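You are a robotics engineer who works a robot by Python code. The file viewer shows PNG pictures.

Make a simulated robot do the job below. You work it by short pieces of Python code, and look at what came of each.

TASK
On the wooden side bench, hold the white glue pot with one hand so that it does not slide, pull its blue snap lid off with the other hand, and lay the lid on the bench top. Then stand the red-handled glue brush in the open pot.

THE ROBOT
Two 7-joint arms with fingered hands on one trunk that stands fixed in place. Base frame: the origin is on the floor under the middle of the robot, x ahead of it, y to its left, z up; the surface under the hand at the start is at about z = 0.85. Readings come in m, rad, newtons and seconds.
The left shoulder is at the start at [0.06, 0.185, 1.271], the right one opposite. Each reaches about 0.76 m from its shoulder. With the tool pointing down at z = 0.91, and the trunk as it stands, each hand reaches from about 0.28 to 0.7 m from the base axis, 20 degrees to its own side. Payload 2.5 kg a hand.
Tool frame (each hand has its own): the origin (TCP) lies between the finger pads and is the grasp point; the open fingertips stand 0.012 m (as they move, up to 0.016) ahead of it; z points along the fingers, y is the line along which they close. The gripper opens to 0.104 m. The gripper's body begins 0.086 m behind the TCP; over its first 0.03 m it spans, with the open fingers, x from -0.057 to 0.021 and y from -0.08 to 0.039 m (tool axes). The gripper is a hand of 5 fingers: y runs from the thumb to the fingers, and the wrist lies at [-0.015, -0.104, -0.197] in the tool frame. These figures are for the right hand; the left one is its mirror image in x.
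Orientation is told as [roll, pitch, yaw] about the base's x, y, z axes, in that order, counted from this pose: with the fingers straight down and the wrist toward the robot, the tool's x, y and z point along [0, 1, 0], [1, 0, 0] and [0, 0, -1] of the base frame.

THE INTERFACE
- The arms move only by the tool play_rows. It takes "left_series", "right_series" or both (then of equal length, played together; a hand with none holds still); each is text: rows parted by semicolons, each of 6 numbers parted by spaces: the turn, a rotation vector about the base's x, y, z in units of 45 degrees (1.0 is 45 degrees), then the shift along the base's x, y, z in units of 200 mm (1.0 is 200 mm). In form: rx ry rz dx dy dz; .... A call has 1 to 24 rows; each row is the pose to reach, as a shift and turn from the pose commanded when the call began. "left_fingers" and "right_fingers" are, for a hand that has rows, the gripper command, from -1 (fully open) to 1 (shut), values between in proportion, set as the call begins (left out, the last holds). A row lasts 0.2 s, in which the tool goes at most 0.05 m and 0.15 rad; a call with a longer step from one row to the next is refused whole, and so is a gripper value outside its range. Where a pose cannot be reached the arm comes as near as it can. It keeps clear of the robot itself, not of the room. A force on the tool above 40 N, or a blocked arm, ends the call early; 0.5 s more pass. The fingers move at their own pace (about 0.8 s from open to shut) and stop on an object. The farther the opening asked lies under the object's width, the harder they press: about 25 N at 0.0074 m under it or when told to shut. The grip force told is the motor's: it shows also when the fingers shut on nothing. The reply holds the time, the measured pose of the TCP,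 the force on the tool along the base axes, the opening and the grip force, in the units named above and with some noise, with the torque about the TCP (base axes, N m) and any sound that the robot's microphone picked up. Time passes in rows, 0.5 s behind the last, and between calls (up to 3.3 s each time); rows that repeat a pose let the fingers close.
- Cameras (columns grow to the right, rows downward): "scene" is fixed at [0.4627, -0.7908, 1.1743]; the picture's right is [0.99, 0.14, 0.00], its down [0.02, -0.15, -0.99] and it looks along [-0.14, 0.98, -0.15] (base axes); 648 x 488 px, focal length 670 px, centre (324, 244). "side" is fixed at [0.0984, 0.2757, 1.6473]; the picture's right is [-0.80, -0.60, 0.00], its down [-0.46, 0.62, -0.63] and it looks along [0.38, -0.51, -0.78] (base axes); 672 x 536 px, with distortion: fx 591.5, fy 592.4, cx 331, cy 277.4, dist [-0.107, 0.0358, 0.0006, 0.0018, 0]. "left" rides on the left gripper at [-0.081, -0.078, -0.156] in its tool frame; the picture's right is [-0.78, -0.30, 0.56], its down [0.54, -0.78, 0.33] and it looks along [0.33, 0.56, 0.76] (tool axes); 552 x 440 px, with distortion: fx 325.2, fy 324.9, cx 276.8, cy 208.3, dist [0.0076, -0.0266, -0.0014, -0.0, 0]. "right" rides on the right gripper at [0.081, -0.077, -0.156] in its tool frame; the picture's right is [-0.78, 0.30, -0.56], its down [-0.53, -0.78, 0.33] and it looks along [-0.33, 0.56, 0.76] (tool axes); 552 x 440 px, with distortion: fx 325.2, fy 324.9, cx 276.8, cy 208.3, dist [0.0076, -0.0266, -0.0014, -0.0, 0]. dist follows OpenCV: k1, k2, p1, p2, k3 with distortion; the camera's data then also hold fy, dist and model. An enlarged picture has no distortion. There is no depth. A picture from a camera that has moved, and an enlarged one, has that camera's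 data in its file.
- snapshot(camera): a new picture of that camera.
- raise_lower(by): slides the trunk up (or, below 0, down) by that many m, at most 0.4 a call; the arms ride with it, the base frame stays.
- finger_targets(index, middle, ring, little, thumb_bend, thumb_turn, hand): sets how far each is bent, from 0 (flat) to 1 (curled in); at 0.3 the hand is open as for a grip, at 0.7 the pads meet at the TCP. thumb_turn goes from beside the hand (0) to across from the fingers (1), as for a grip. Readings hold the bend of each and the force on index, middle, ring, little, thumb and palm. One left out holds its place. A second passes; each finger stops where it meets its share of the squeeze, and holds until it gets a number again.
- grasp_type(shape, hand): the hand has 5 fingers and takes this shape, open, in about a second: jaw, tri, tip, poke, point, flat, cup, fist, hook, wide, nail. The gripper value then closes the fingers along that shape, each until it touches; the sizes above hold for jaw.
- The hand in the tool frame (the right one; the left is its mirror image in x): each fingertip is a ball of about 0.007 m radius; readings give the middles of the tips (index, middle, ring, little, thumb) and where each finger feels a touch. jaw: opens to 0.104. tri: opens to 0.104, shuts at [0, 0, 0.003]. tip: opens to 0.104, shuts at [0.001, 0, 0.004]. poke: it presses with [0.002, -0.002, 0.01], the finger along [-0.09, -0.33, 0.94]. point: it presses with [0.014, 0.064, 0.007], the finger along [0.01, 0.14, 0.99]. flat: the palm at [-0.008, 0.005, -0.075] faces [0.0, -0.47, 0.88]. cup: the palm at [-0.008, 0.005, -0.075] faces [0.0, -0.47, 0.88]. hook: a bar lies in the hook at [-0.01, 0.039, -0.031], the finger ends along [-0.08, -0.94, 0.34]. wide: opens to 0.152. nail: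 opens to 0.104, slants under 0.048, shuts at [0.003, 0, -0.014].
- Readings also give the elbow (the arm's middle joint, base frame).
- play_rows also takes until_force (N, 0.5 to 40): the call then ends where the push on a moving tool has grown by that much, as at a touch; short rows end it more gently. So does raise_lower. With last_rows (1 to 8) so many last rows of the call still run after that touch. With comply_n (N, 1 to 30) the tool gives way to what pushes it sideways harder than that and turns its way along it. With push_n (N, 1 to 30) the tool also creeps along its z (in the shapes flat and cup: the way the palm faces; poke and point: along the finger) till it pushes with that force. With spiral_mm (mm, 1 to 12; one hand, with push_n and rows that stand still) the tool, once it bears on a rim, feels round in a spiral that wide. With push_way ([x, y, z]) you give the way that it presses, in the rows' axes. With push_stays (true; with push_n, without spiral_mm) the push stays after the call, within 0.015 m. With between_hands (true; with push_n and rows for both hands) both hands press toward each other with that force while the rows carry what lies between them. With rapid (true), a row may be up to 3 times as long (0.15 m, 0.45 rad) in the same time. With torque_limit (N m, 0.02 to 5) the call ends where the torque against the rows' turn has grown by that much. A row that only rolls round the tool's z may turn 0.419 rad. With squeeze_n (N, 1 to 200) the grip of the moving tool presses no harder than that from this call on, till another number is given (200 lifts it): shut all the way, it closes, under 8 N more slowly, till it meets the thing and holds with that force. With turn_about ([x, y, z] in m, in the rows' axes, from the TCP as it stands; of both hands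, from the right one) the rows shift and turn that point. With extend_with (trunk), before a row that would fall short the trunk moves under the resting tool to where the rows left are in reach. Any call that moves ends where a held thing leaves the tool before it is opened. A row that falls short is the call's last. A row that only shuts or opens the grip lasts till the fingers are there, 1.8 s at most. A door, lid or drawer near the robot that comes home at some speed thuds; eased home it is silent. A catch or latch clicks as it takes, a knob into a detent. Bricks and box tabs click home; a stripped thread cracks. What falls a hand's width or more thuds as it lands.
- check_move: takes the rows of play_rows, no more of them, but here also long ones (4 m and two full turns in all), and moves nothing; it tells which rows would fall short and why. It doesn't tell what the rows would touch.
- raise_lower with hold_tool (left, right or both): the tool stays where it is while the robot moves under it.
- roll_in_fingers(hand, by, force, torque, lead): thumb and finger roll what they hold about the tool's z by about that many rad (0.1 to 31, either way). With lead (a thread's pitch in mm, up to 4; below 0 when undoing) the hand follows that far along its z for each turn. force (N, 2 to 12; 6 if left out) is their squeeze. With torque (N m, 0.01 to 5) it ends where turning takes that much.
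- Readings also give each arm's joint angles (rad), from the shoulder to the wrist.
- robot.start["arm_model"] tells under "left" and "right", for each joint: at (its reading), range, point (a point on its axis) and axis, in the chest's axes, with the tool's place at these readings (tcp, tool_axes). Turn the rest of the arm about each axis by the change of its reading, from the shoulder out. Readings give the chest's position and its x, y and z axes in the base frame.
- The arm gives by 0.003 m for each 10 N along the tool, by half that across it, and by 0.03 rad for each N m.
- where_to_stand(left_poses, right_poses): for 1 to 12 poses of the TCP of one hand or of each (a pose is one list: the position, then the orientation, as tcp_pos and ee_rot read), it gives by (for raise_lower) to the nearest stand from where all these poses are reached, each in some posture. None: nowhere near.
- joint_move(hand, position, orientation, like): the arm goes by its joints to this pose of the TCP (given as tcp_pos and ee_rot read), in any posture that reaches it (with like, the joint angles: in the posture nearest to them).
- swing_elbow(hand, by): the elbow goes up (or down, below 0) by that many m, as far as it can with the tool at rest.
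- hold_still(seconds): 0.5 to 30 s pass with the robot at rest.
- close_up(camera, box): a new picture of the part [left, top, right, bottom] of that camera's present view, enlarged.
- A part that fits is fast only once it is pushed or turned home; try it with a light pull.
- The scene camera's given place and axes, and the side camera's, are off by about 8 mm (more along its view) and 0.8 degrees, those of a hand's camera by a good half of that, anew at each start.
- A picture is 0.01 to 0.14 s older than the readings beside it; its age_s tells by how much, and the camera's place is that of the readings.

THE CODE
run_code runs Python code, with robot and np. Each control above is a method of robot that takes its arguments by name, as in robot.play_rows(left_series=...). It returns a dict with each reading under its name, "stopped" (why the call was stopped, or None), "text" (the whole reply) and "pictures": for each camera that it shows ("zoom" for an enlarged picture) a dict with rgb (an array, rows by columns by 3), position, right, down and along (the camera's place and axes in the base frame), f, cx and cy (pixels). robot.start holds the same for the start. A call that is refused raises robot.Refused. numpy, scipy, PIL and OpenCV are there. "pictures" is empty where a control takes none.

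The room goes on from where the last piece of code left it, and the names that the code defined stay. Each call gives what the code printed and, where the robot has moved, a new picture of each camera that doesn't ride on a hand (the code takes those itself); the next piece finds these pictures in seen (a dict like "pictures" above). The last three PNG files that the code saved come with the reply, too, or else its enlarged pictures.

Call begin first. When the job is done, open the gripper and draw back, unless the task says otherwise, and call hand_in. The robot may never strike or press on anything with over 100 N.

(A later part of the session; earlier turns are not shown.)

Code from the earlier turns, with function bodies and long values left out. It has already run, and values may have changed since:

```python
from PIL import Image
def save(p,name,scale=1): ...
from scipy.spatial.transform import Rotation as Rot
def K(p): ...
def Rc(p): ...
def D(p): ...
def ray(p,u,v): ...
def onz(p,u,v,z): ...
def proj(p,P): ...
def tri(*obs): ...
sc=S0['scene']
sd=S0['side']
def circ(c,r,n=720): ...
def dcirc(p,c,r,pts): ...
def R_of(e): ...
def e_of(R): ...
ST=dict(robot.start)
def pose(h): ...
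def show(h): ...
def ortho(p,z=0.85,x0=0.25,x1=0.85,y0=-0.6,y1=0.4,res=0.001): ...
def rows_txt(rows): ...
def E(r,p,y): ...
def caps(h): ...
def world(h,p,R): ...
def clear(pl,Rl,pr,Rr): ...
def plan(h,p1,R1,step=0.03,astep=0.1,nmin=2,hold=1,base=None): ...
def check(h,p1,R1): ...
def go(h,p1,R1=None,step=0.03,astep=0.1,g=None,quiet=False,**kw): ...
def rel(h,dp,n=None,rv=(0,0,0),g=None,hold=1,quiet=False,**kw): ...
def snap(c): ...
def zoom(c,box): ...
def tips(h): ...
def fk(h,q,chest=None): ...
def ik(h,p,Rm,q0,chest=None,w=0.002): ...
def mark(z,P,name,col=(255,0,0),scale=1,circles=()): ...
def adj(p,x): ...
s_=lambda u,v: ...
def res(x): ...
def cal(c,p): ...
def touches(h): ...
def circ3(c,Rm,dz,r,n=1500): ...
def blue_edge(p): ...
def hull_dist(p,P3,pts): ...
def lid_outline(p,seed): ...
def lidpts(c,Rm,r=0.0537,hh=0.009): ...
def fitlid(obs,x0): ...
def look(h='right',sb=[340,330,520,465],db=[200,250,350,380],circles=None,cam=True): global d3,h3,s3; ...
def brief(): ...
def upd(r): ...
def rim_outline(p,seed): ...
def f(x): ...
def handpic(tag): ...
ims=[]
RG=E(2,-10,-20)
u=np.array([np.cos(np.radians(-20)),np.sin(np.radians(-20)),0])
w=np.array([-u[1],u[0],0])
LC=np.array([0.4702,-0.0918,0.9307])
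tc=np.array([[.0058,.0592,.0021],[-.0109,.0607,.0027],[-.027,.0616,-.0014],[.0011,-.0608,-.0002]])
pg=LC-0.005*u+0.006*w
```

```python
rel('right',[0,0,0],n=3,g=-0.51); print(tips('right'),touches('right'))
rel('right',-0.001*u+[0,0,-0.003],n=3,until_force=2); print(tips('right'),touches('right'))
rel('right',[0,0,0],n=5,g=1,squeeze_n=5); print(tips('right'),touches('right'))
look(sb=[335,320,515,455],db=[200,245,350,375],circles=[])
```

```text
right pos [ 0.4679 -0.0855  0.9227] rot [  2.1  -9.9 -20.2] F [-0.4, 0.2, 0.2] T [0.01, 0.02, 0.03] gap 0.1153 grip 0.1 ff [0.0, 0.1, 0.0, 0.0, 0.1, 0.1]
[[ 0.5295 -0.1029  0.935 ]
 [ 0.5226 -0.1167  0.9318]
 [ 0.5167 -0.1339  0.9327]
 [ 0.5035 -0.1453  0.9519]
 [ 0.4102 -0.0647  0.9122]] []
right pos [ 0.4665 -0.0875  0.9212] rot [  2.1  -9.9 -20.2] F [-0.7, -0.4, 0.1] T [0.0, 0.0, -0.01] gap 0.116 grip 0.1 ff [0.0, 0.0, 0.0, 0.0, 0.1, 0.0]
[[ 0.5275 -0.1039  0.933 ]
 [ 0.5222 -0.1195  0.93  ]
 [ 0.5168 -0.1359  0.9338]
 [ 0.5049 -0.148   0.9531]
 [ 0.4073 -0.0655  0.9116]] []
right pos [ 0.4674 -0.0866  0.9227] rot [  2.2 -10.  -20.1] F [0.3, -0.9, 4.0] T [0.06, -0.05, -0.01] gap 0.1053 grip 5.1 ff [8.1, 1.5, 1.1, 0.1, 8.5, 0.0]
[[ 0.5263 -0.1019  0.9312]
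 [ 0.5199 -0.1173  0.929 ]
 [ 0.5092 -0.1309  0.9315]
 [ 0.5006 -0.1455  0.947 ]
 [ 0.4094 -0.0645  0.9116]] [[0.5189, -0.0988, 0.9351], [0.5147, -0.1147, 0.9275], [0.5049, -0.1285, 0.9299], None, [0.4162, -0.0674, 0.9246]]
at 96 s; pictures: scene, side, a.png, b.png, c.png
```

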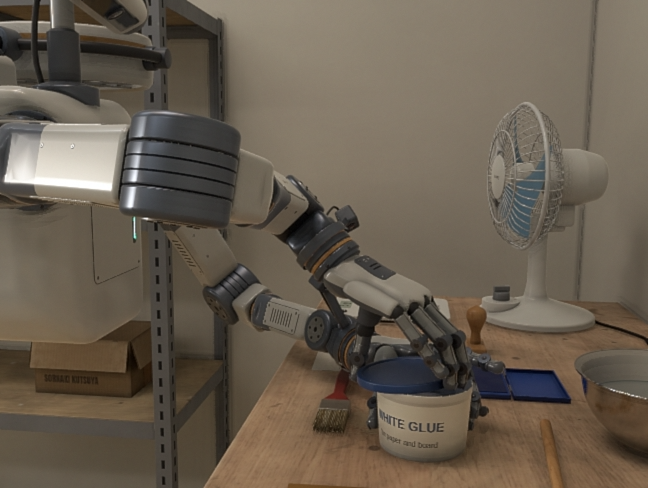

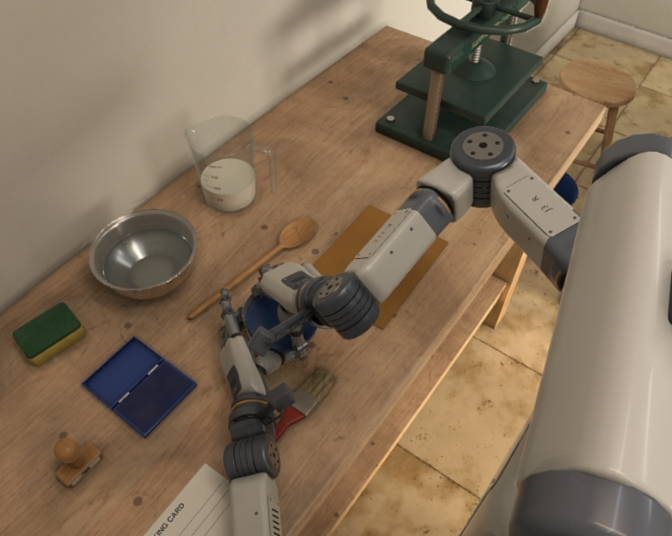

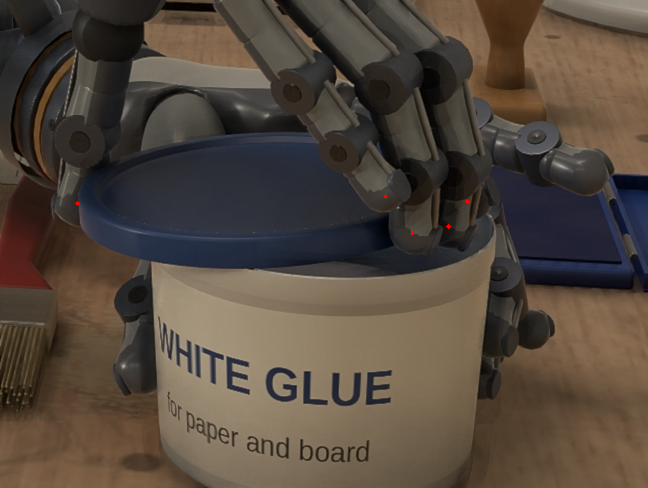

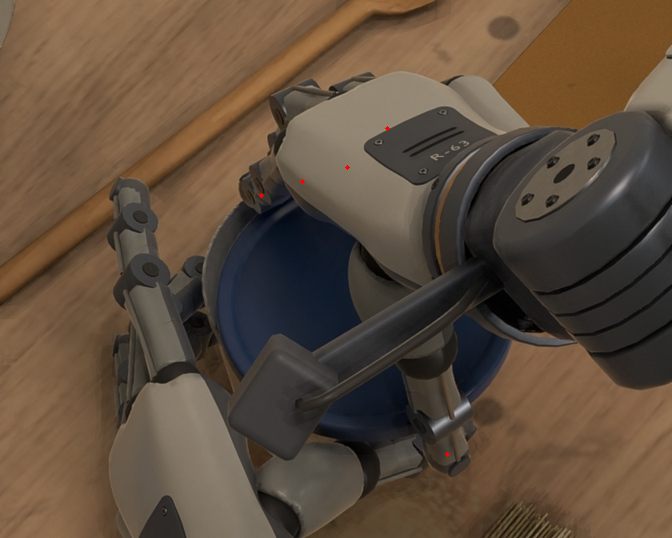

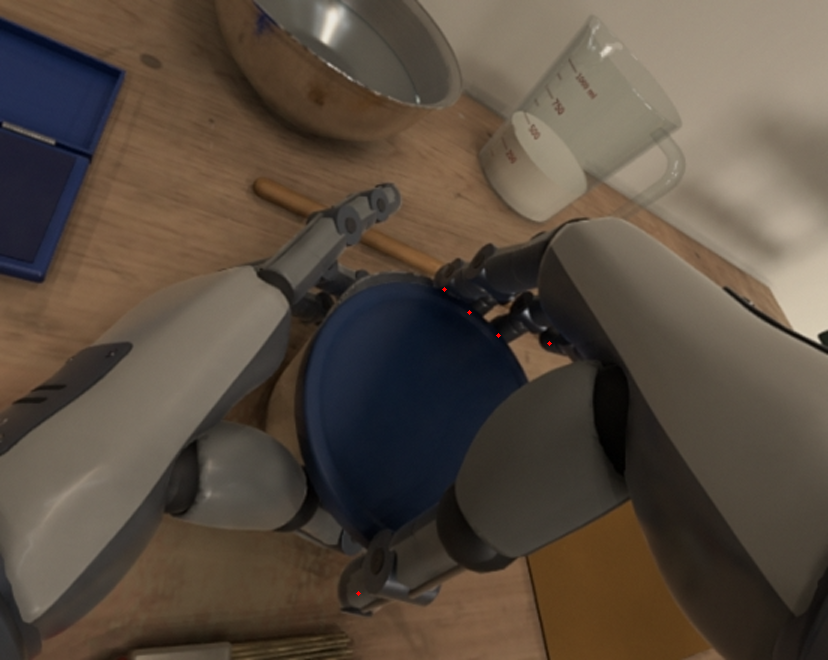

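```python
def tt(): 
    print('t',ST['time_s'],'F',ST.get('right_mean force'),'ff',ST['right_finger forces'],'gap',ST['right_finger_gap'],'touch',ST.get('right_touch'))
tt()
rel('right',[0,0,0.007],n=3,hold=2); tt()
z1=zoom('scene',[345,335,495,425])
for i in range(3):
    upd(robot.hold_still(seconds=2)); tt()
z2=zoom('scene',[345,335,495,425])
Image.fromarray(np.hstack([z1['rgb'],z2['rgb']]).astype(np.uint8)).save('a.png'); print(tips('right'))
```

```text
t 96.3 F [0.57, -0.26, 2.48] ff [8.1, 1.5, 1.1, 0.1, 8.5, 0.0] gap 0.1053 touch [[0.0064, 0.0539, -0.0028], [-0.0103, 0.0541, 0.0043], [-0.0265, 0.0501, 0.0005], None, [0.0009, -0.0535, -0.0114]]
right pos [ 0.4673 -0.0866  0.9285] rot [  2.   -9.7 -20.2] F [-0.1, -0.3, -1.2] T [0.0, 0.02, 0.0] gap 0.1052 grip 4.9 ff [6.2, 1.2, 0.8, 0.0, 8.9, 0.0]
t 97.4 F [-0.41, -0.12, -0.29] ff [6.2, 1.2, 0.8, 0.0, 8.9, 0.0] gap 0.1052 touch [[0.0062, 0.0533, -0.0012], [-0.0114, 0.052, 0.0042], [-0.0262, 0.049, -0.0001], None, [0.0006, -0.0551, -0.0103]]
t 99.4 F [0.08, -0.1, 0.01] ff [4.4, 2.8, 1.7, 0.0, 9.0, 0.0] gap 0.0985 touch [[0.0058, 0.0545, -0.0029], [-0.0106, 0.0546, 0.0027], [-0.026, 0.0503, 0.0001], None, [0.0004, -0.0528, -0.0108]]
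t 101.4 F [-0.01, 0.15, 0.02] ff [4.7, 2.0, 1.0, 0.0, 7.0, 0.0] gap 0.102 touch [[0.0056, 0.0549, -0.0008], [-0.0109, 0.0548, 0.0025], [-0.0263, 0.0501, -0.0006], None, [0.0011, -0.0528, -0.0085]]
t 103.4 F [-0.08, 0.03, -0.25] ff [4.6, 2.2, 1.0, 0.0, 7.7, 0.1] gap 0.1042 touch [[0.0068, 0.0544, -0.0015], [-0.0119, 0.055, 0.0026], [-0.0263, 0.0499, 0.0002], None, [0.0008, -0.053, -0.0091]]
[[ 0.526  -0.1018  0.937 ]
 [ 0.5209 -0.1175  0.9339]
 [ 0.5098 -0.1319  0.9369]
 [ 0.5005 -0.1453  0.9526]
 [ 0.41   -0.0646  0.9168]]
at 103 s; pictures: scene, side, a.png
```

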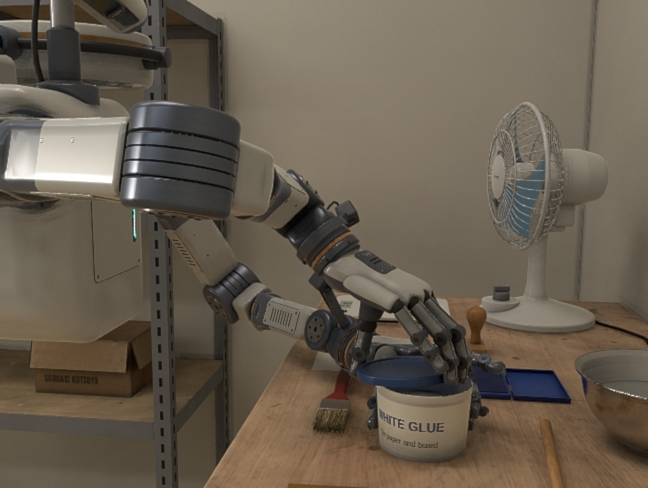

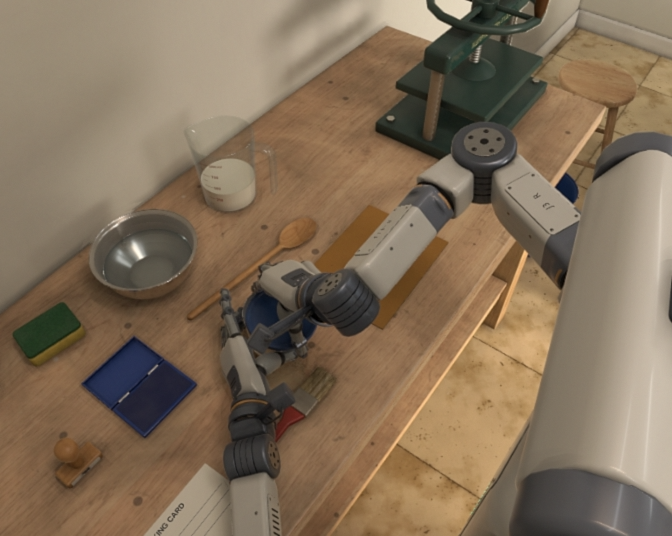

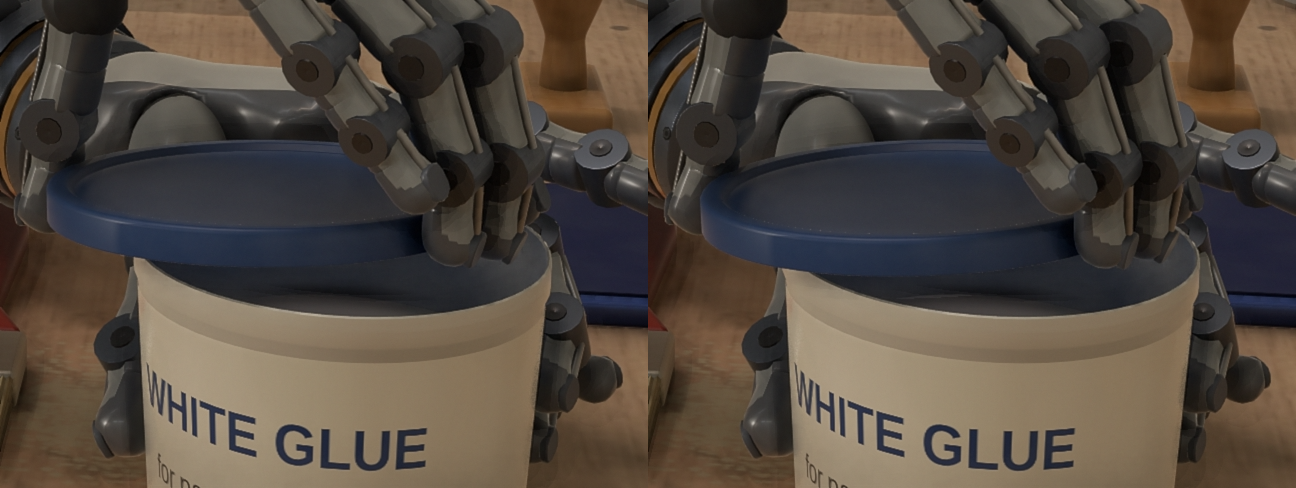

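```python
def path_rows(h,wps,base=None):
    p0,Ra=pose(h) if base is None else base
    rows=[]; pp,Rp=p0,Ra
    for p1,R1,n in wps:
        p1=np.array(p1,float); rv=Rot.from_matrix(R1@Rp.T).as_rotvec()
        for i in range(1,n+1):
            Ri=Rot.from_rotvec(rv*i/n).as_matrix()@Rp; pi=pp+(p1-pp)*i/n
            rows.append(np.r_[Rot.from_matrix(Ri@Ra.T).as_rotvec()/(np.pi/4),(pi-p0)/0.2])
        pp,Rp=p1,R1
    return rows
p0,Ra=pose('right'); RP=E(1,-2.5,-20)
wps=[(p0+[0,0,0.008],Ra,1),(p0+[0,-0.004,0.022],Ra,1),(p0+[0,-0.025,0.026],E(2,-8,-20),1),([0.455,-0.22,0.95],RP,3),([0.44,-0.33,0.895],RP,3),([0.423,-0.48,0.88],RP,4),([0.42,-0.508,0.876],RP,1),([0.42,-0.513,0.872],RP,1)]
rows=path_rows('right',wps); print(len(rows))
print(robot.check_move(right_series=rows_txt(rows+[path_rows('right',[([0.42,-0.513,0.858],RP,1)])[-1]]))['text'])
q=np.array(ST['right_joint angles'])
for p1,R1,n in wps:
    q,e,mg=ik('right',np.array(p1),R1,q); print(q.round(2),round(e,4),round(mg,2),fk('right',q)[2][3].round(2))
print(onz(cal('side',sd),472,172,0.853),onz(cal('side',sd),376,130,0.853),onz(cal('side',sd),605,110,0.853),onz(cal('side',sd),520,235,0.853))
```

```text
15
every row is in reach
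right fingertips at the last pose, as now bent (base frame): [[0.479, -0.527, 0.858], [0.473, -0.543, 0.856], [0.463, -0.558, 0.86], [0.455, -0.571, 0.876], [0.361, -0.491, 0.853]]
[ 1.61  0.57 -1.78  2.08  0.73 -1.63  1.93] 0.0 0.37 [ 0.3  -0.31  1.16]
[ 1.64  0.59 -1.75  2.1   0.76 -1.64  1.9 ] 0.0 0.36 [ 0.3  -0.32  1.17]
[ 1.66  0.68 -1.74  2.12  0.8  -1.6   1.84] 0.0 0.39 [ 0.28 -0.34  1.17]
[ 1.69  1.09 -1.75  2.17  0.88 -1.39  1.52] 0.0 0.34 [ 0.2  -0.42  1.17]
[ 1.59  1.43 -1.85  2.08  0.77 -1.03  1.29] 0.0 0.43 [ 0.12 -0.45  1.15]
[ 1.57  1.64 -1.87  1.7   1.12 -0.67  0.67] 0.0001 0.7 [ 0.06 -0.46  1.15]
[ 1.57  1.64 -1.88  1.59  1.25 -0.62  0.51] 0.0 0.69 [ 0.06 -0.46  1.15]
[ 1.56  1.63 -1.89  1.57  1.27 -0.59  0.48] 0.0 0.68 [ 0.06 -0.46  1.15]
[ 0.4242 -0.638   0.853 ] [ 0.6581 -0.6348  0.853 ] [ 0.2777 -1.027   0.853 ] [ 0.269  -0.5352  0.853 ]
at 103 s; pictures: scene, side
```

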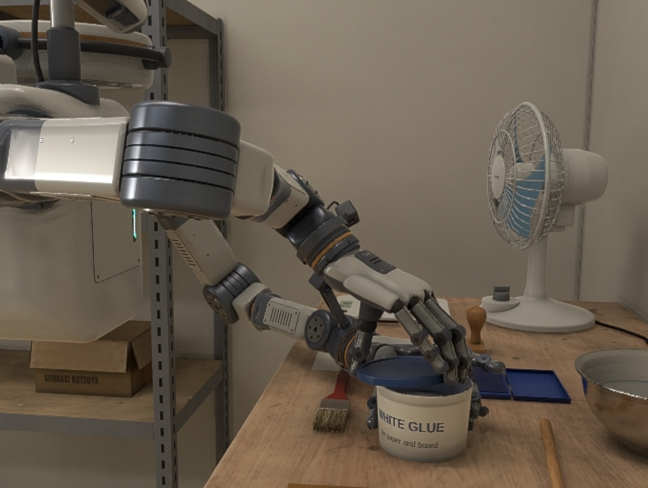

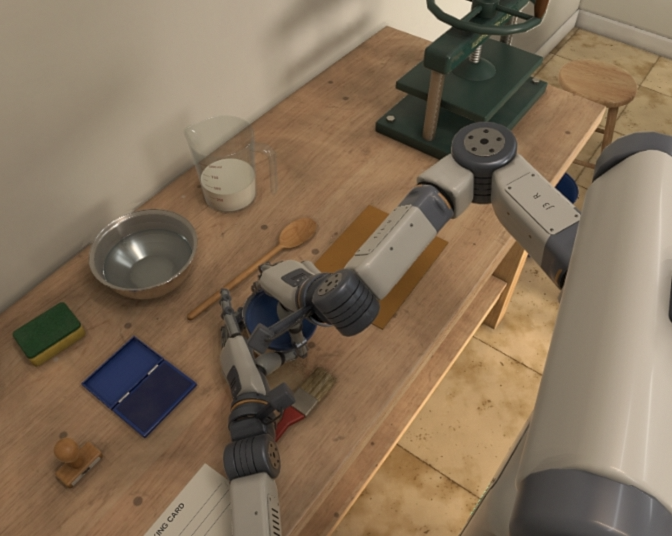

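```python
r=upd(robot.play_rows(right_series=rows_txt(rows))); show('right'); tt()
if not r['stopped']:
    r=rel('right',[0,0,-0.016],n=8,until_force=2); tt(); print(tips('right'),ST['right_joint angles'])
d3=zoom('side',[380,130,560,280]); h3=snap('right'); save(d3,'b.png'); save(h3,'c.png',1.5)
```

```text
right pos [ 0.4214 -0.5115  0.8729] rot [  1.   -2.9 -19.9] F [0.2, 0.2, 0.6] T [-0.02, 0.01, 0.04] gap 0.1049 grip 5.3 ff [4.2, 2.1, 0.9, 0.0, 7.3, 0.0]
t 106.9 F None ff [4.2, 2.1, 0.9, 0.0, 7.3, 0.0] gap 0.1049 touch [[0.0054, 0.0541, -0.0007], [-0.0116, 0.0548, 0.0034], [-0.025, 0.0504, 0.0003], None, [-0.0001, -0.0534, -0.0092]]
STOPPED: stopped in row 8 (right hand): the force on the tool changed by as much as was asked; the commanded pose now lies on the row's line, as far along as the tool got
right pos [ 0.4208 -0.5116  0.8602] rot [  0.9  -2.7 -19.9] F [0.2, -0.3, 1.5] T [0.04, 0.11, -0.02] gap 0.1049 grip 4.8 ff [2.7, 2.1, 0.8, 0.0, 7.6, 0.1]
t 108.9 F None ff [2.7, 2.1, 0.8, 0.0, 7.6, 0.1] gap 0.1049 touch [[0.0061, 0.0553, -0.0015], [-0.0114, 0.0549, 0.0032], [-0.0249, 0.05, 0.0001], None, [-0.0002, -0.0558, -0.0051]]
[[ 0.4803 -0.5269  0.8612]
 [ 0.4749 -0.5426  0.8583]
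 [ 0.4636 -0.557   0.8616]
 [ 0.4568 -0.571   0.8788]
 [ 0.3621 -0.4902  0.8562]] [1.405, 1.616, -1.78, 1.559, 1.253, -0.545, 0.517]
at 109 s; pictures: scene, side, b.png, c.png
```

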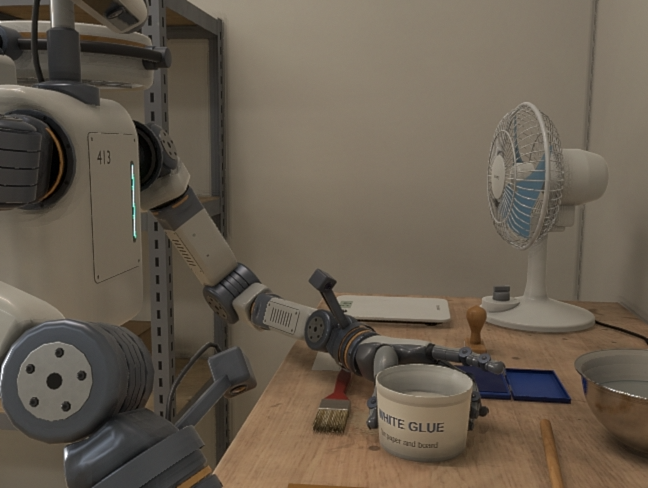

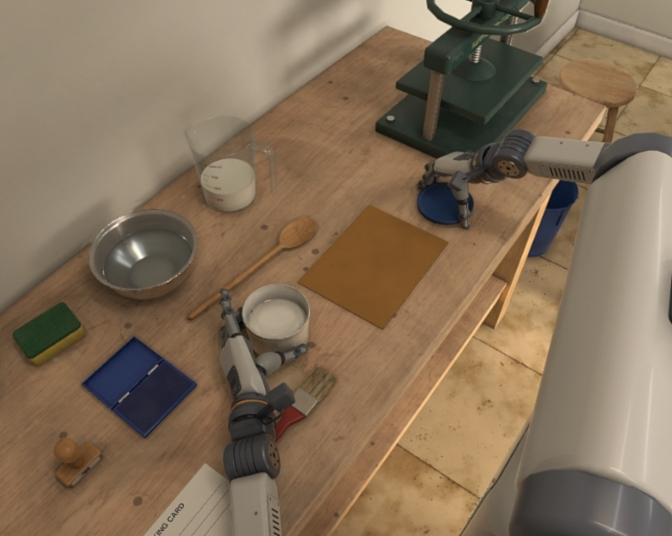

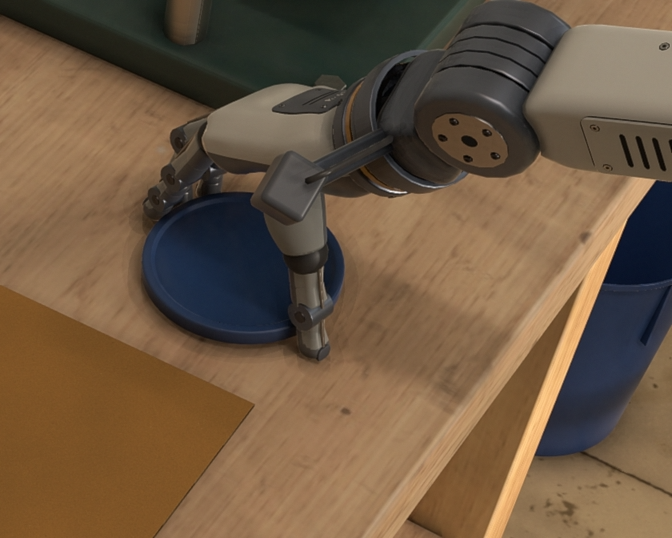

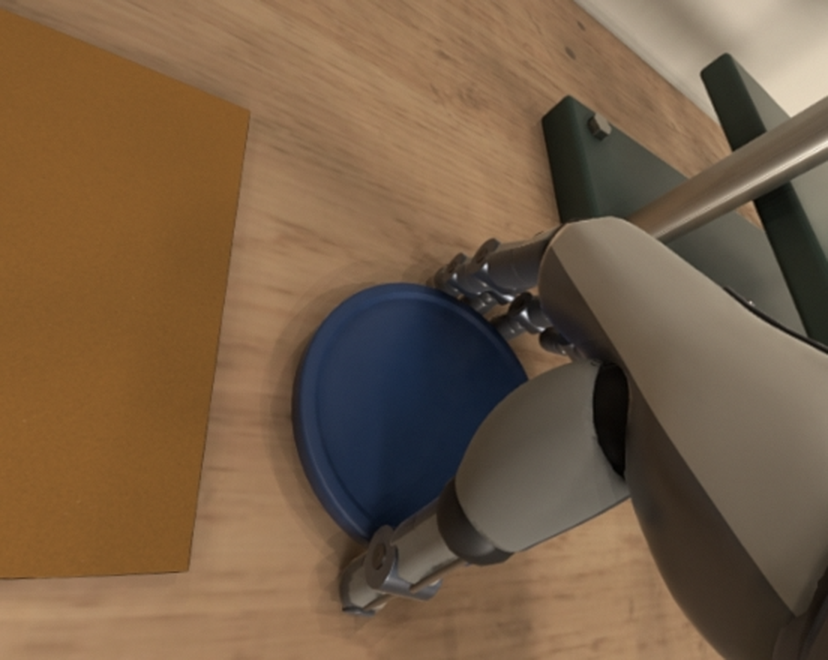

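```python
rel('right',[0,0,0.0005],n=4,g=-0.66)
rel('right',[0,0,0.05],n=5)
go('right',[0.42,-0.36,1.0],E(0,0,-10),step=0.03)
print(ST['right_joint angles'])
d3=zoom('side',[380,130,560,280]); d4=zoom('side',[215,260,345,410]); s4=zoom('scene',[300,335,500,480]); save(d3,'a.png'); save(d4,'b.png'); save(s4,'c.png')
```

```text
right pos [ 0.4197 -0.5124  0.8591] rot [  0.9  -3.  -19.9] F [-0.7, -0.1, 0.0] T [-0.01, -0.02, 0.03] gap 0.1261 grip 0.0 ff [0.0, 0.0, 0.0, 0.1, 0.0, 0.0]
right pos [ 0.4173 -0.5118  0.9116] rot [  0.9  -2.9 -19.8] F [0.3, -0.9, 0.5] T [0.02, -0.01, 0.02] gap 0.1261 grip 0.1 ff [0.1, 0.0, 0.0, 0.1, 0.0, 0.1]
right pos [ 0.4213 -0.3609  0.9986] rot [ -0.3   0.1 -10.1] F [0.4, 0.7, -0.4] T [0.01, -0.01, -0.05] gap 0.1261 grip 0.1 ff [0.0, 0.1, 0.0, 0.0, 0.0, 0.0]
[1.566, 1.574, -1.393, 2.04, 1.25, -1.215, 0.689]
at 114 s; pictures: scene, side, a.png, b.png, c.png
```

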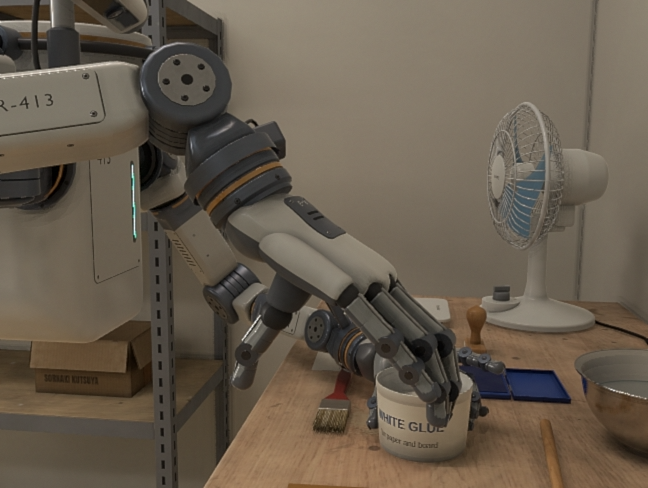

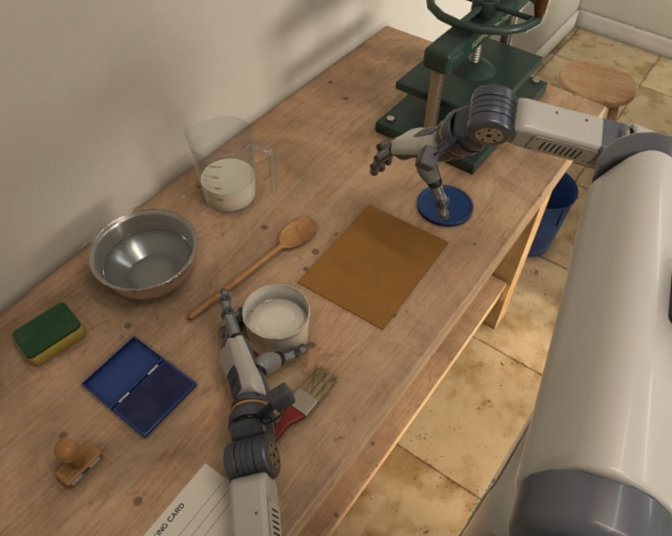

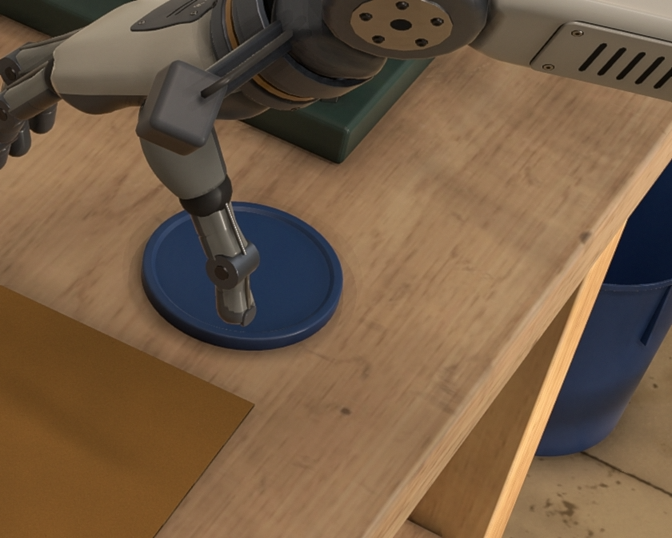

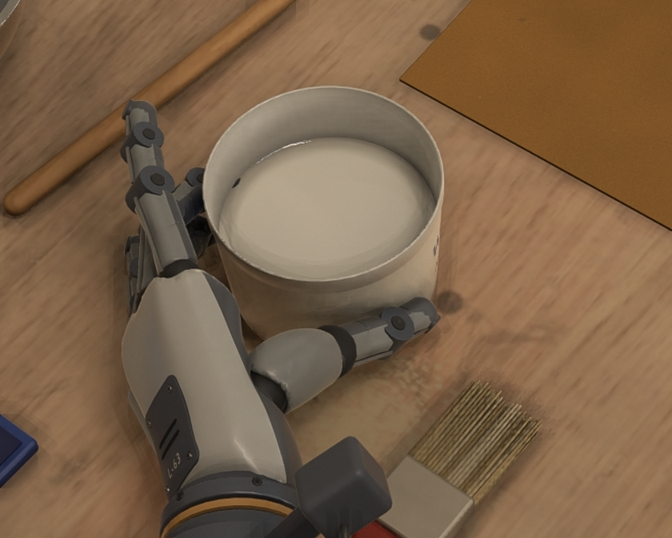

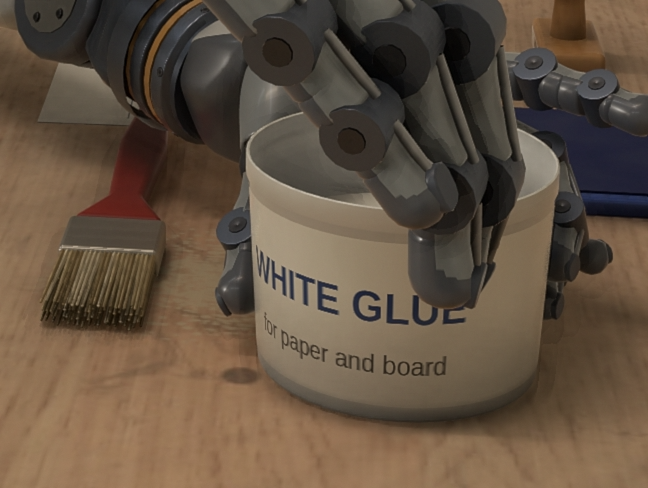

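```python
print(ST['left_bend'],ST['left_fingertips'])
upd(robot.finger_targets(middle=0.25,ring=0.25,thumb_bend=0.3,hand='left')); show('left'); print(tips('left'))
if max(ST['left_finger forces'])<0.5:
    rel('left',[0.001,0.03,0.012],n=5); print(tips('left'))
    rel('left',[0.0,0.05,0.035],n=5)
    go('left',[0.46,0.06,1.0],E(-65,-5,0),step=0.02)
    print(ST['left_joint angles'],ST['left_elbow'])
    check('left',[0.40,0.30,1.10],E(-40,0,10))
```

```text
[0.0, 0.31, 0.38, 0.14, 0.03, 0.99] [[-0.0118, 0.0965, -0.0252], [0.0144, 0.0563, 0.0062], [0.0344, 0.0479, 0.0031], [0.0482, 0.0681, -0.0279], [-0.0008, -0.0473, 0.0056]]
left pos [ 0.4774 -0.0899  0.8845] rot [-67.8 -16.3  -0.5] F [0.0, -0.4, 0.2] T [0.01, 0.01, 0.05] gap 0.1499 grip 0.1 ff [0.0, 0.0, 0.0, 0.0, 0.1, 0.0]
[[ 0.5644 -0.0718  0.9312]
 [ 0.5458 -0.0885  0.8922]
 [ 0.5495 -0.0782  0.8783]
 [ 0.5527 -0.0466  0.8709]
 [ 0.4138 -0.0853  0.863 ]]
left pos [ 0.4784 -0.0587  0.8957] rot [-67.8 -16.3  -0.5] F [0.3, -0.6, 0.6] T [-0.03, 0.02, 0.0] gap 0.1501 grip 0.1 ff [0.0, 0.1, 0.1, 0.0, 0.0, 0.0]
[[ 0.5654 -0.0406  0.9424]
 [ 0.5466 -0.0582  0.9038]
 [ 0.5505 -0.047   0.8895]
 [ 0.5537 -0.0154  0.8821]
 [ 0.4148 -0.0541  0.8742]]
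left pos [ 0.477  -0.0089  0.9323] rot [-67.8 -16.3  -0.4] F [0.6, -0.3, 0.4] T [0.04, 0.01, 0.01] gap 0.1501 grip 0.1 ff [0.0, 0.0, 0.1, 0.0, 0.0, 0.0]
left pos [0.46   0.0586 0.9994] rot [-64.9  -5.2  -0.1] F [0.0, 0.4, 0.4] T [0.0, 0.03, 0.0] gap 0.1501 grip 0.1 ff [0.1, 0.0, 0.1, 0.0, 0.0, 0.0]
[0.583, 1.054, -0.745, 2.049, 1.337, -0.407, 1.028] [0.154, 0.4134, 1.0374]
every row is in reach
left fingertips at the last pose, as now bent (base frame): [[0.494, 0.324, 1.127], [0.467, 0.319, 1.091], [0.463, 0.336, 1.083], [0.458, 0.366, 1.09], [0.334, 0.293, 1.099]]
at 120 s; pictures: scene, side
```

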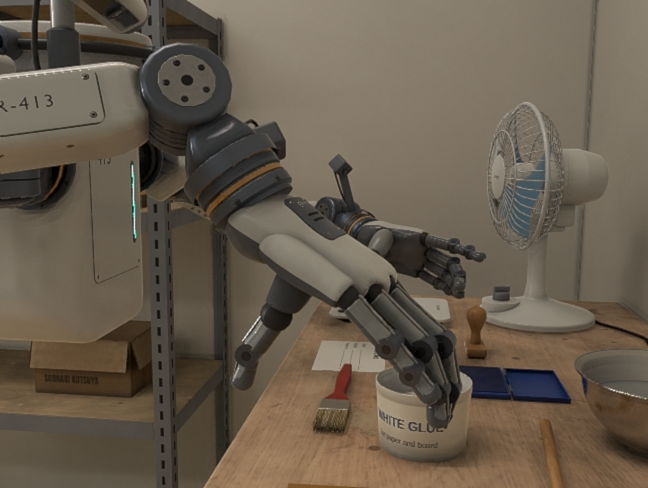

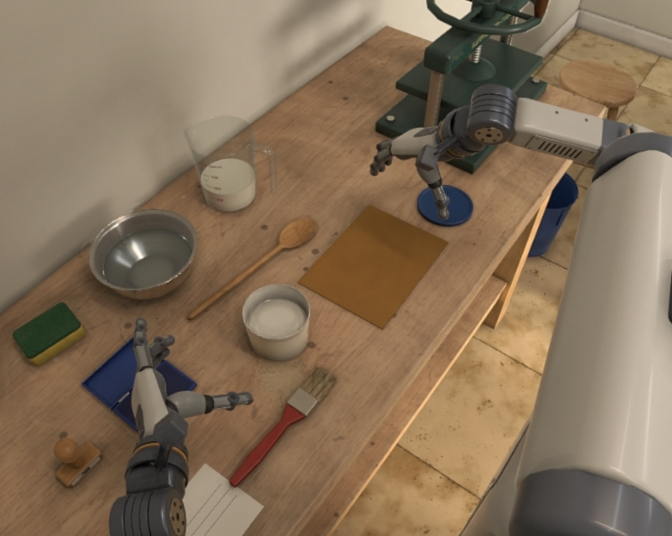

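```python
csc=cal('scene',sc); fb=onz(csc,540,316,0.86); print('fan base',fb)
for px in[(488,175),(525,102),(525,248)]:
    o,d=ray(csc,*px); print(o+d*(fb[1]-o[1])/d[1])
upd(robot.grasp_type(shape='jaw',hand='left'))
go('left',[0.41,0.26,1.05],E(-55,0,5),step=0.03,g=-0.5); print(ST['left_joint angles'],ST['left_elbow'])
dB=zoom('side',[210,350,360,500]); sB=zoom('scene',[290,350,400,445])
save(dB,'a.png'); save(sB,'b.png')
for n,px in dict(tail=(152,478),belly=(240,375),neck=(339,257),f1=(377,211),f2=(423,158),tip=(489,82)).items(): print(n,onz(cal('side',dB),*px,0.860))
```

```text
fan base [0.7008 0.4379 0.86  ]
[0.5992 0.4379 1.1147]
[0.6576 0.4379 1.2417]
[0.6689 0.4379 0.9846]
left pos [0.4122 0.2616 1.05  ] rot [-55.    0.1   5.2] F [0.1, 0.0, -0.6] T [0.0, 0.0, 0.01] gap 0.0798 grip 0.0 ff [0.0, 0.0, 0.0, 0.0, 0.0, 0.0]
[0.679, 1.817, -0.836, 1.948, 2.695, -0.581, -0.009] [0.0376, 0.4515, 1.1996]
tail [0.3789 0.1278 0.86  ]
belly [0.3787 0.077  0.86  ]
neck [0.3792 0.0152 0.86  ]
f1 [ 0.3795 -0.0101  0.86  ]
f2 [ 0.3792 -0.0408  0.86  ]
tip [ 0.3788 -0.0867  0.86  ]
at 123 s; pictures: scene, side, a.png, b.png
```

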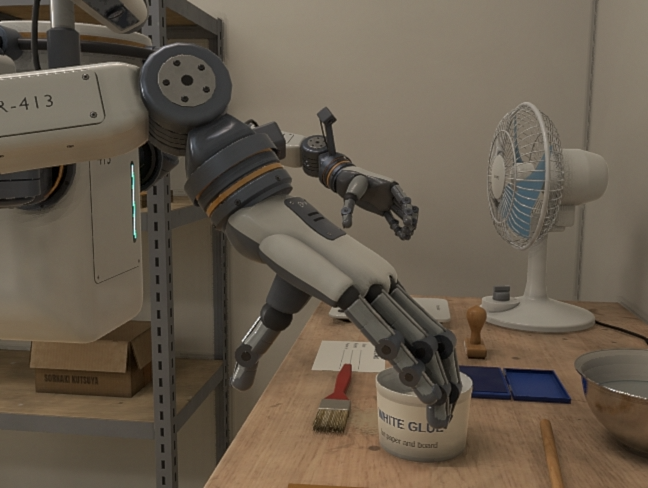

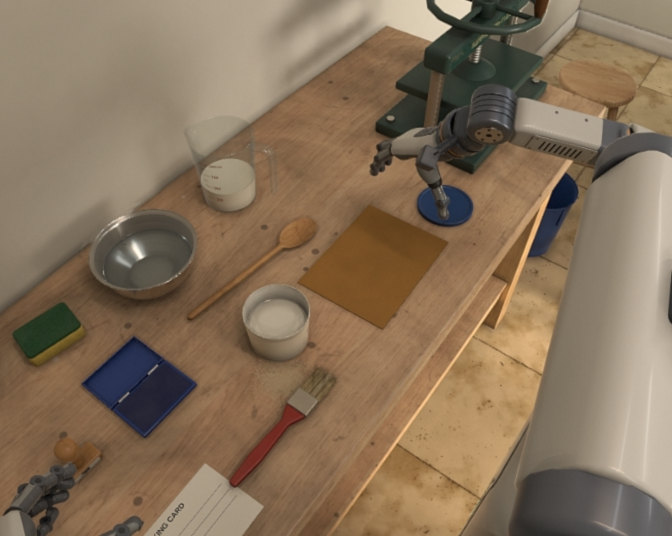

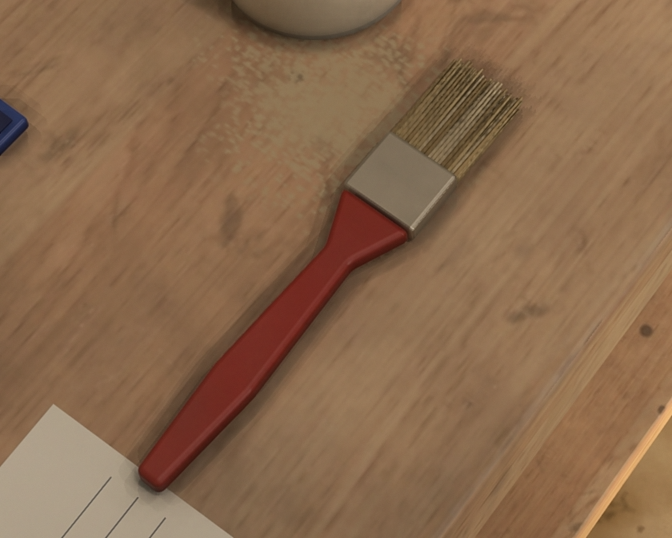

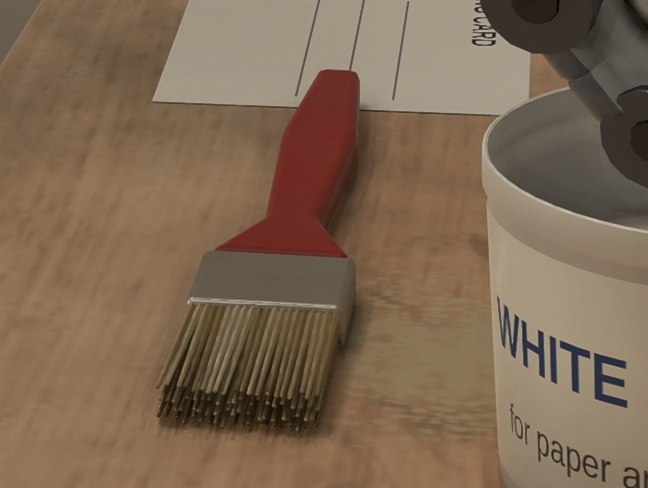

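```python
pb=np.array([0.3793,0.062,0.861])
print(robot.where_to_stand(right_poses=[[*pb,0,0,0],[*(pb+[0,0,.08]),0,0,0],[0.485,-0.05,1.09,1.33,0,0],[0.485,-0.04,0.998,1.33,0,0]])['text'])
for dz in(0,0.06,0.12,0.18):
    ch=np.array(ST['chest position'])+[0,0,dz]; q=np.array([1.7,0.6,-1.65,1.95,1.07,-1.6,1.6]); print('dz',dz)
    for p1,R1 in((pb+[0,0,.08],E(0,0,0)),(pb,E(0,0,0)),([0.42,0.03,1.0],E(30,0,0)),([0.485,-0.05,1.09],E(76,0,0)),([0.485,-0.04,0.998],E(76,0,0)),([0.485,-0.15,1.03],E(76,0,0))):
        q,e,mg=ik('right',np.array(p1),R1,q,chest=ch); print('  ',q.round(2),round(e,4),round(mg,2),fk('right',q,ch)[2][3].round(2))
```

```text
by: 0.0
dz 0
   [ 1.62  0.15 -1.66  2.02  0.96 -1.67  1.86] 0.0 0.34 [ 0.33 -0.21  1.16]
   [ 1.47  0.13 -1.84  1.96  0.75 -1.56  1.94] 0.0 0.44 [ 0.33 -0.2   1.12]
   [ 1.56  0.68 -1.52  2.2   0.91 -1.16  1.83] 0.0 0.31 [ 0.28 -0.34  1.15]
   [ 1.05  1.09 -1.05  1.97  1.69 -0.35  1.11] 0.0002 0.54 [ 0.19 -0.42  1.09]
   [ 0.76  0.99 -0.99  1.88  1.79 -0.24  0.75] 0.0001 0.64 [ 0.18 -0.4   1.04]
   [ 0.47  1.13 -0.51  1.76  2.27 -0.59  0.31] 0.0001 0.59 [ 0.13 -0.43  1.05]
dz 0.06
   [ 1.48  0.14 -1.78  1.98  0.79 -1.61  1.9 ] 0.0 0.4 [ 0.33 -0.2   1.18]
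   [ 1.33  0.11 -1.93  1.85  0.6  -1.49  1.96] 0.0 0.51 [ 0.32 -0.2   1.14]
   [ 1.46  0.68 -1.66  2.19  0.69 -1.07  1.92] 0.0 0.33 [ 0.28 -0.34  1.19]
   [ 1.5   1.1  -1.81  1.92  0.72  0.11  2.11] 0.0001 0.6 [ 0.2  -0.42  1.2 ]
   [ 1.06  0.99 -1.57  1.75  0.76  0.19  1.84] 0.0001 0.76 [ 0.2  -0.4   1.13]
   [ 1.37  1.22 -1.86  1.66  0.39  0.5   2.33] 0.0001 0.67 [ 0.17 -0.43  1.18]
dz 0.12
   [ 1.34  0.13 -1.88  1.89  0.62 -1.54  1.92] 0.0 0.47 [ 0.32 -0.2   1.21]
   [ 1.19  0.08 -2.01  1.69  0.46 -1.39  1.97] 0.0 0.48 [ 0.31 -0.19  1.16]
   [ 1.35  0.65 -1.77  2.11  0.48 -0.98  2.  ] 0.0 0.4 [ 0.28 -0.33  1.22]
   [ 1.15  1.05 -1.58  1.82  0.59  0.15  2.08] 0.0 0.7 [ 0.2  -0.41  1.21]
   [ 0.86  0.89 -1.48  1.57  0.59  0.29  1.88] 0.0 0.94 [ 0.2  -0.38  1.15]
   [ 1.06  1.13 -1.66  1.51  0.39  0.56  2.21] 0.0 0.79 [ 0.18 -0.42  1.21]
dz 0.18
   [ 1.21  0.1  -1.96  1.75  0.48 -1.44  1.94] 0.0 0.51 [ 0.31 -0.19  1.23]
   [ 1.05  0.04 -2.06  1.48  0.35 -1.27  1.98] 0.0 0.44 [ 0.29 -0.18  1.19]
   [ 1.22  0.61 -1.84  1.99  0.28 -0.89  2.07] 0.0 0.53 [ 0.28 -0.33  1.25]
   [ 0.9   0.96 -1.45  1.66  0.46  0.24  2.05] 0.0 0.85 [ 0.2  -0.4   1.23]
   [ 0.72  0.76 -1.42  1.33  0.45  0.42  1.92] 0.0 1.08 [ 0.2  -0.36  1.18]
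   [ 0.84  1.   -1.52  1.29  0.35  0.66  2.15] 0.0 0.85 [ 0.18 -0.4   1.22]
at 123 s; pictures: scene, side
```

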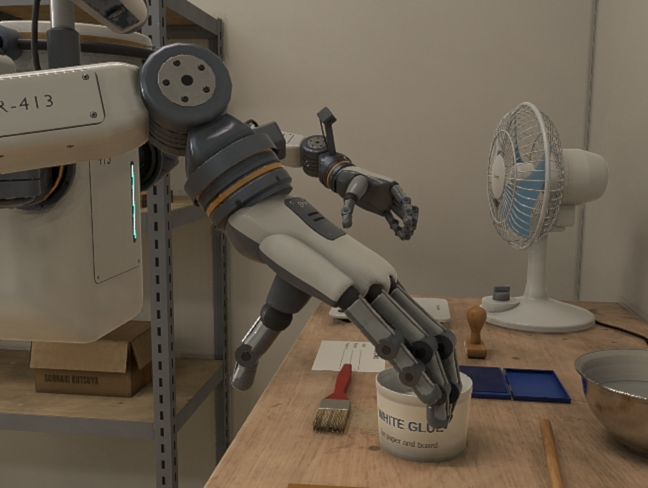

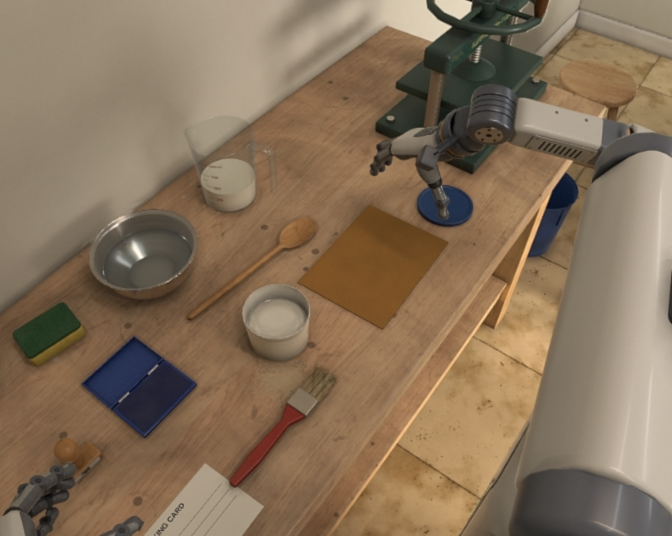

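```python
upd(robot.raise_lower(by=0.06)); upd(robot.grasp_type(shape='jaw',hand='right'))
t=check('right',[0.39,0.0,1.0],E(0,0,0))
if 'every row' in t:
    go('right',[0.39,0.0,1.0],E(0,0,0),step=0.035,g=-0.1); print(ST['right_joint angles'])
    t=check('right',pb,E(0,0,0))
    if 'every row' in t:
        go('right',pb+[0,0,0.05],E(0,0,0),step=0.02); go('right',pb+[0,0,0.02],E(0,0,0),step=0.01); print(ST['right_joint angles'],tips('right'))
        look(sb=[270,320,430,440],db=[190,360,360,500],circles=[])
```

```text
every row is in reach
right fingertips at the last pose, as now bent (base frame): [[0.447, 0.005, 0.997], [0.448, -0.012, 0.996], [0.45, -0.029, 1.0], [0.447, -0.044, 1.02], [0.329, -0.001, 0.999]]
right pos [0.3889 0.0007 1.    ] rot [ 0.3  0.1 -0.1] F [-0.4, 0.0, 0.0] T [-0.04, 0.0, -0.02] gap 0.0572 grip 0.1 ff [0.1, 0.0, 0.0, 0.1, 0.0, 0.0]
[1.506, 0.41, -1.576, 2.173, 0.867, -1.689, 1.724]
every row is in reach
right fingertips at the last pose, as now bent (base frame): [[0.416, 0.067, 0.857], [0.416, 0.05, 0.857], [0.416, 0.034, 0.861], [0.418, 0.018, 0.873], [0.344, 0.061, 0.858]]
right pos [0.3803 0.0607 0.9108] rot [-0.3  0.  -0.1] F [-0.1, -0.3, -0.2] T [0.03, 0.04, 0.02] gap 0.0572 grip 0.1 ff [0.1, 0.0, 0.1, 0.0, 0.1, 0.1]
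right pos [0.3788 0.0632 0.8809] rot [0.2 0.1 0.2] F [0.0, 0.3, 0.1] T [0.03, 0.03, 0.01] gap 0.0572 grip 0.0 ff [0.0, 0.0, 0.1, 0.0, 0.0, 0.0]
[1.272, 0.148, -1.822, 1.887, 0.567, -1.566, 1.864] [[0.4145 0.0694 0.8767]
 [0.4142 0.052  0.8762]
 [0.4155 0.0358 0.881 ]
 [0.4169 0.0202 0.8932]
 [0.3423 0.0631 0.8785]]
at 131 s; pictures: scene, side, a.png, b.png, c.png
```

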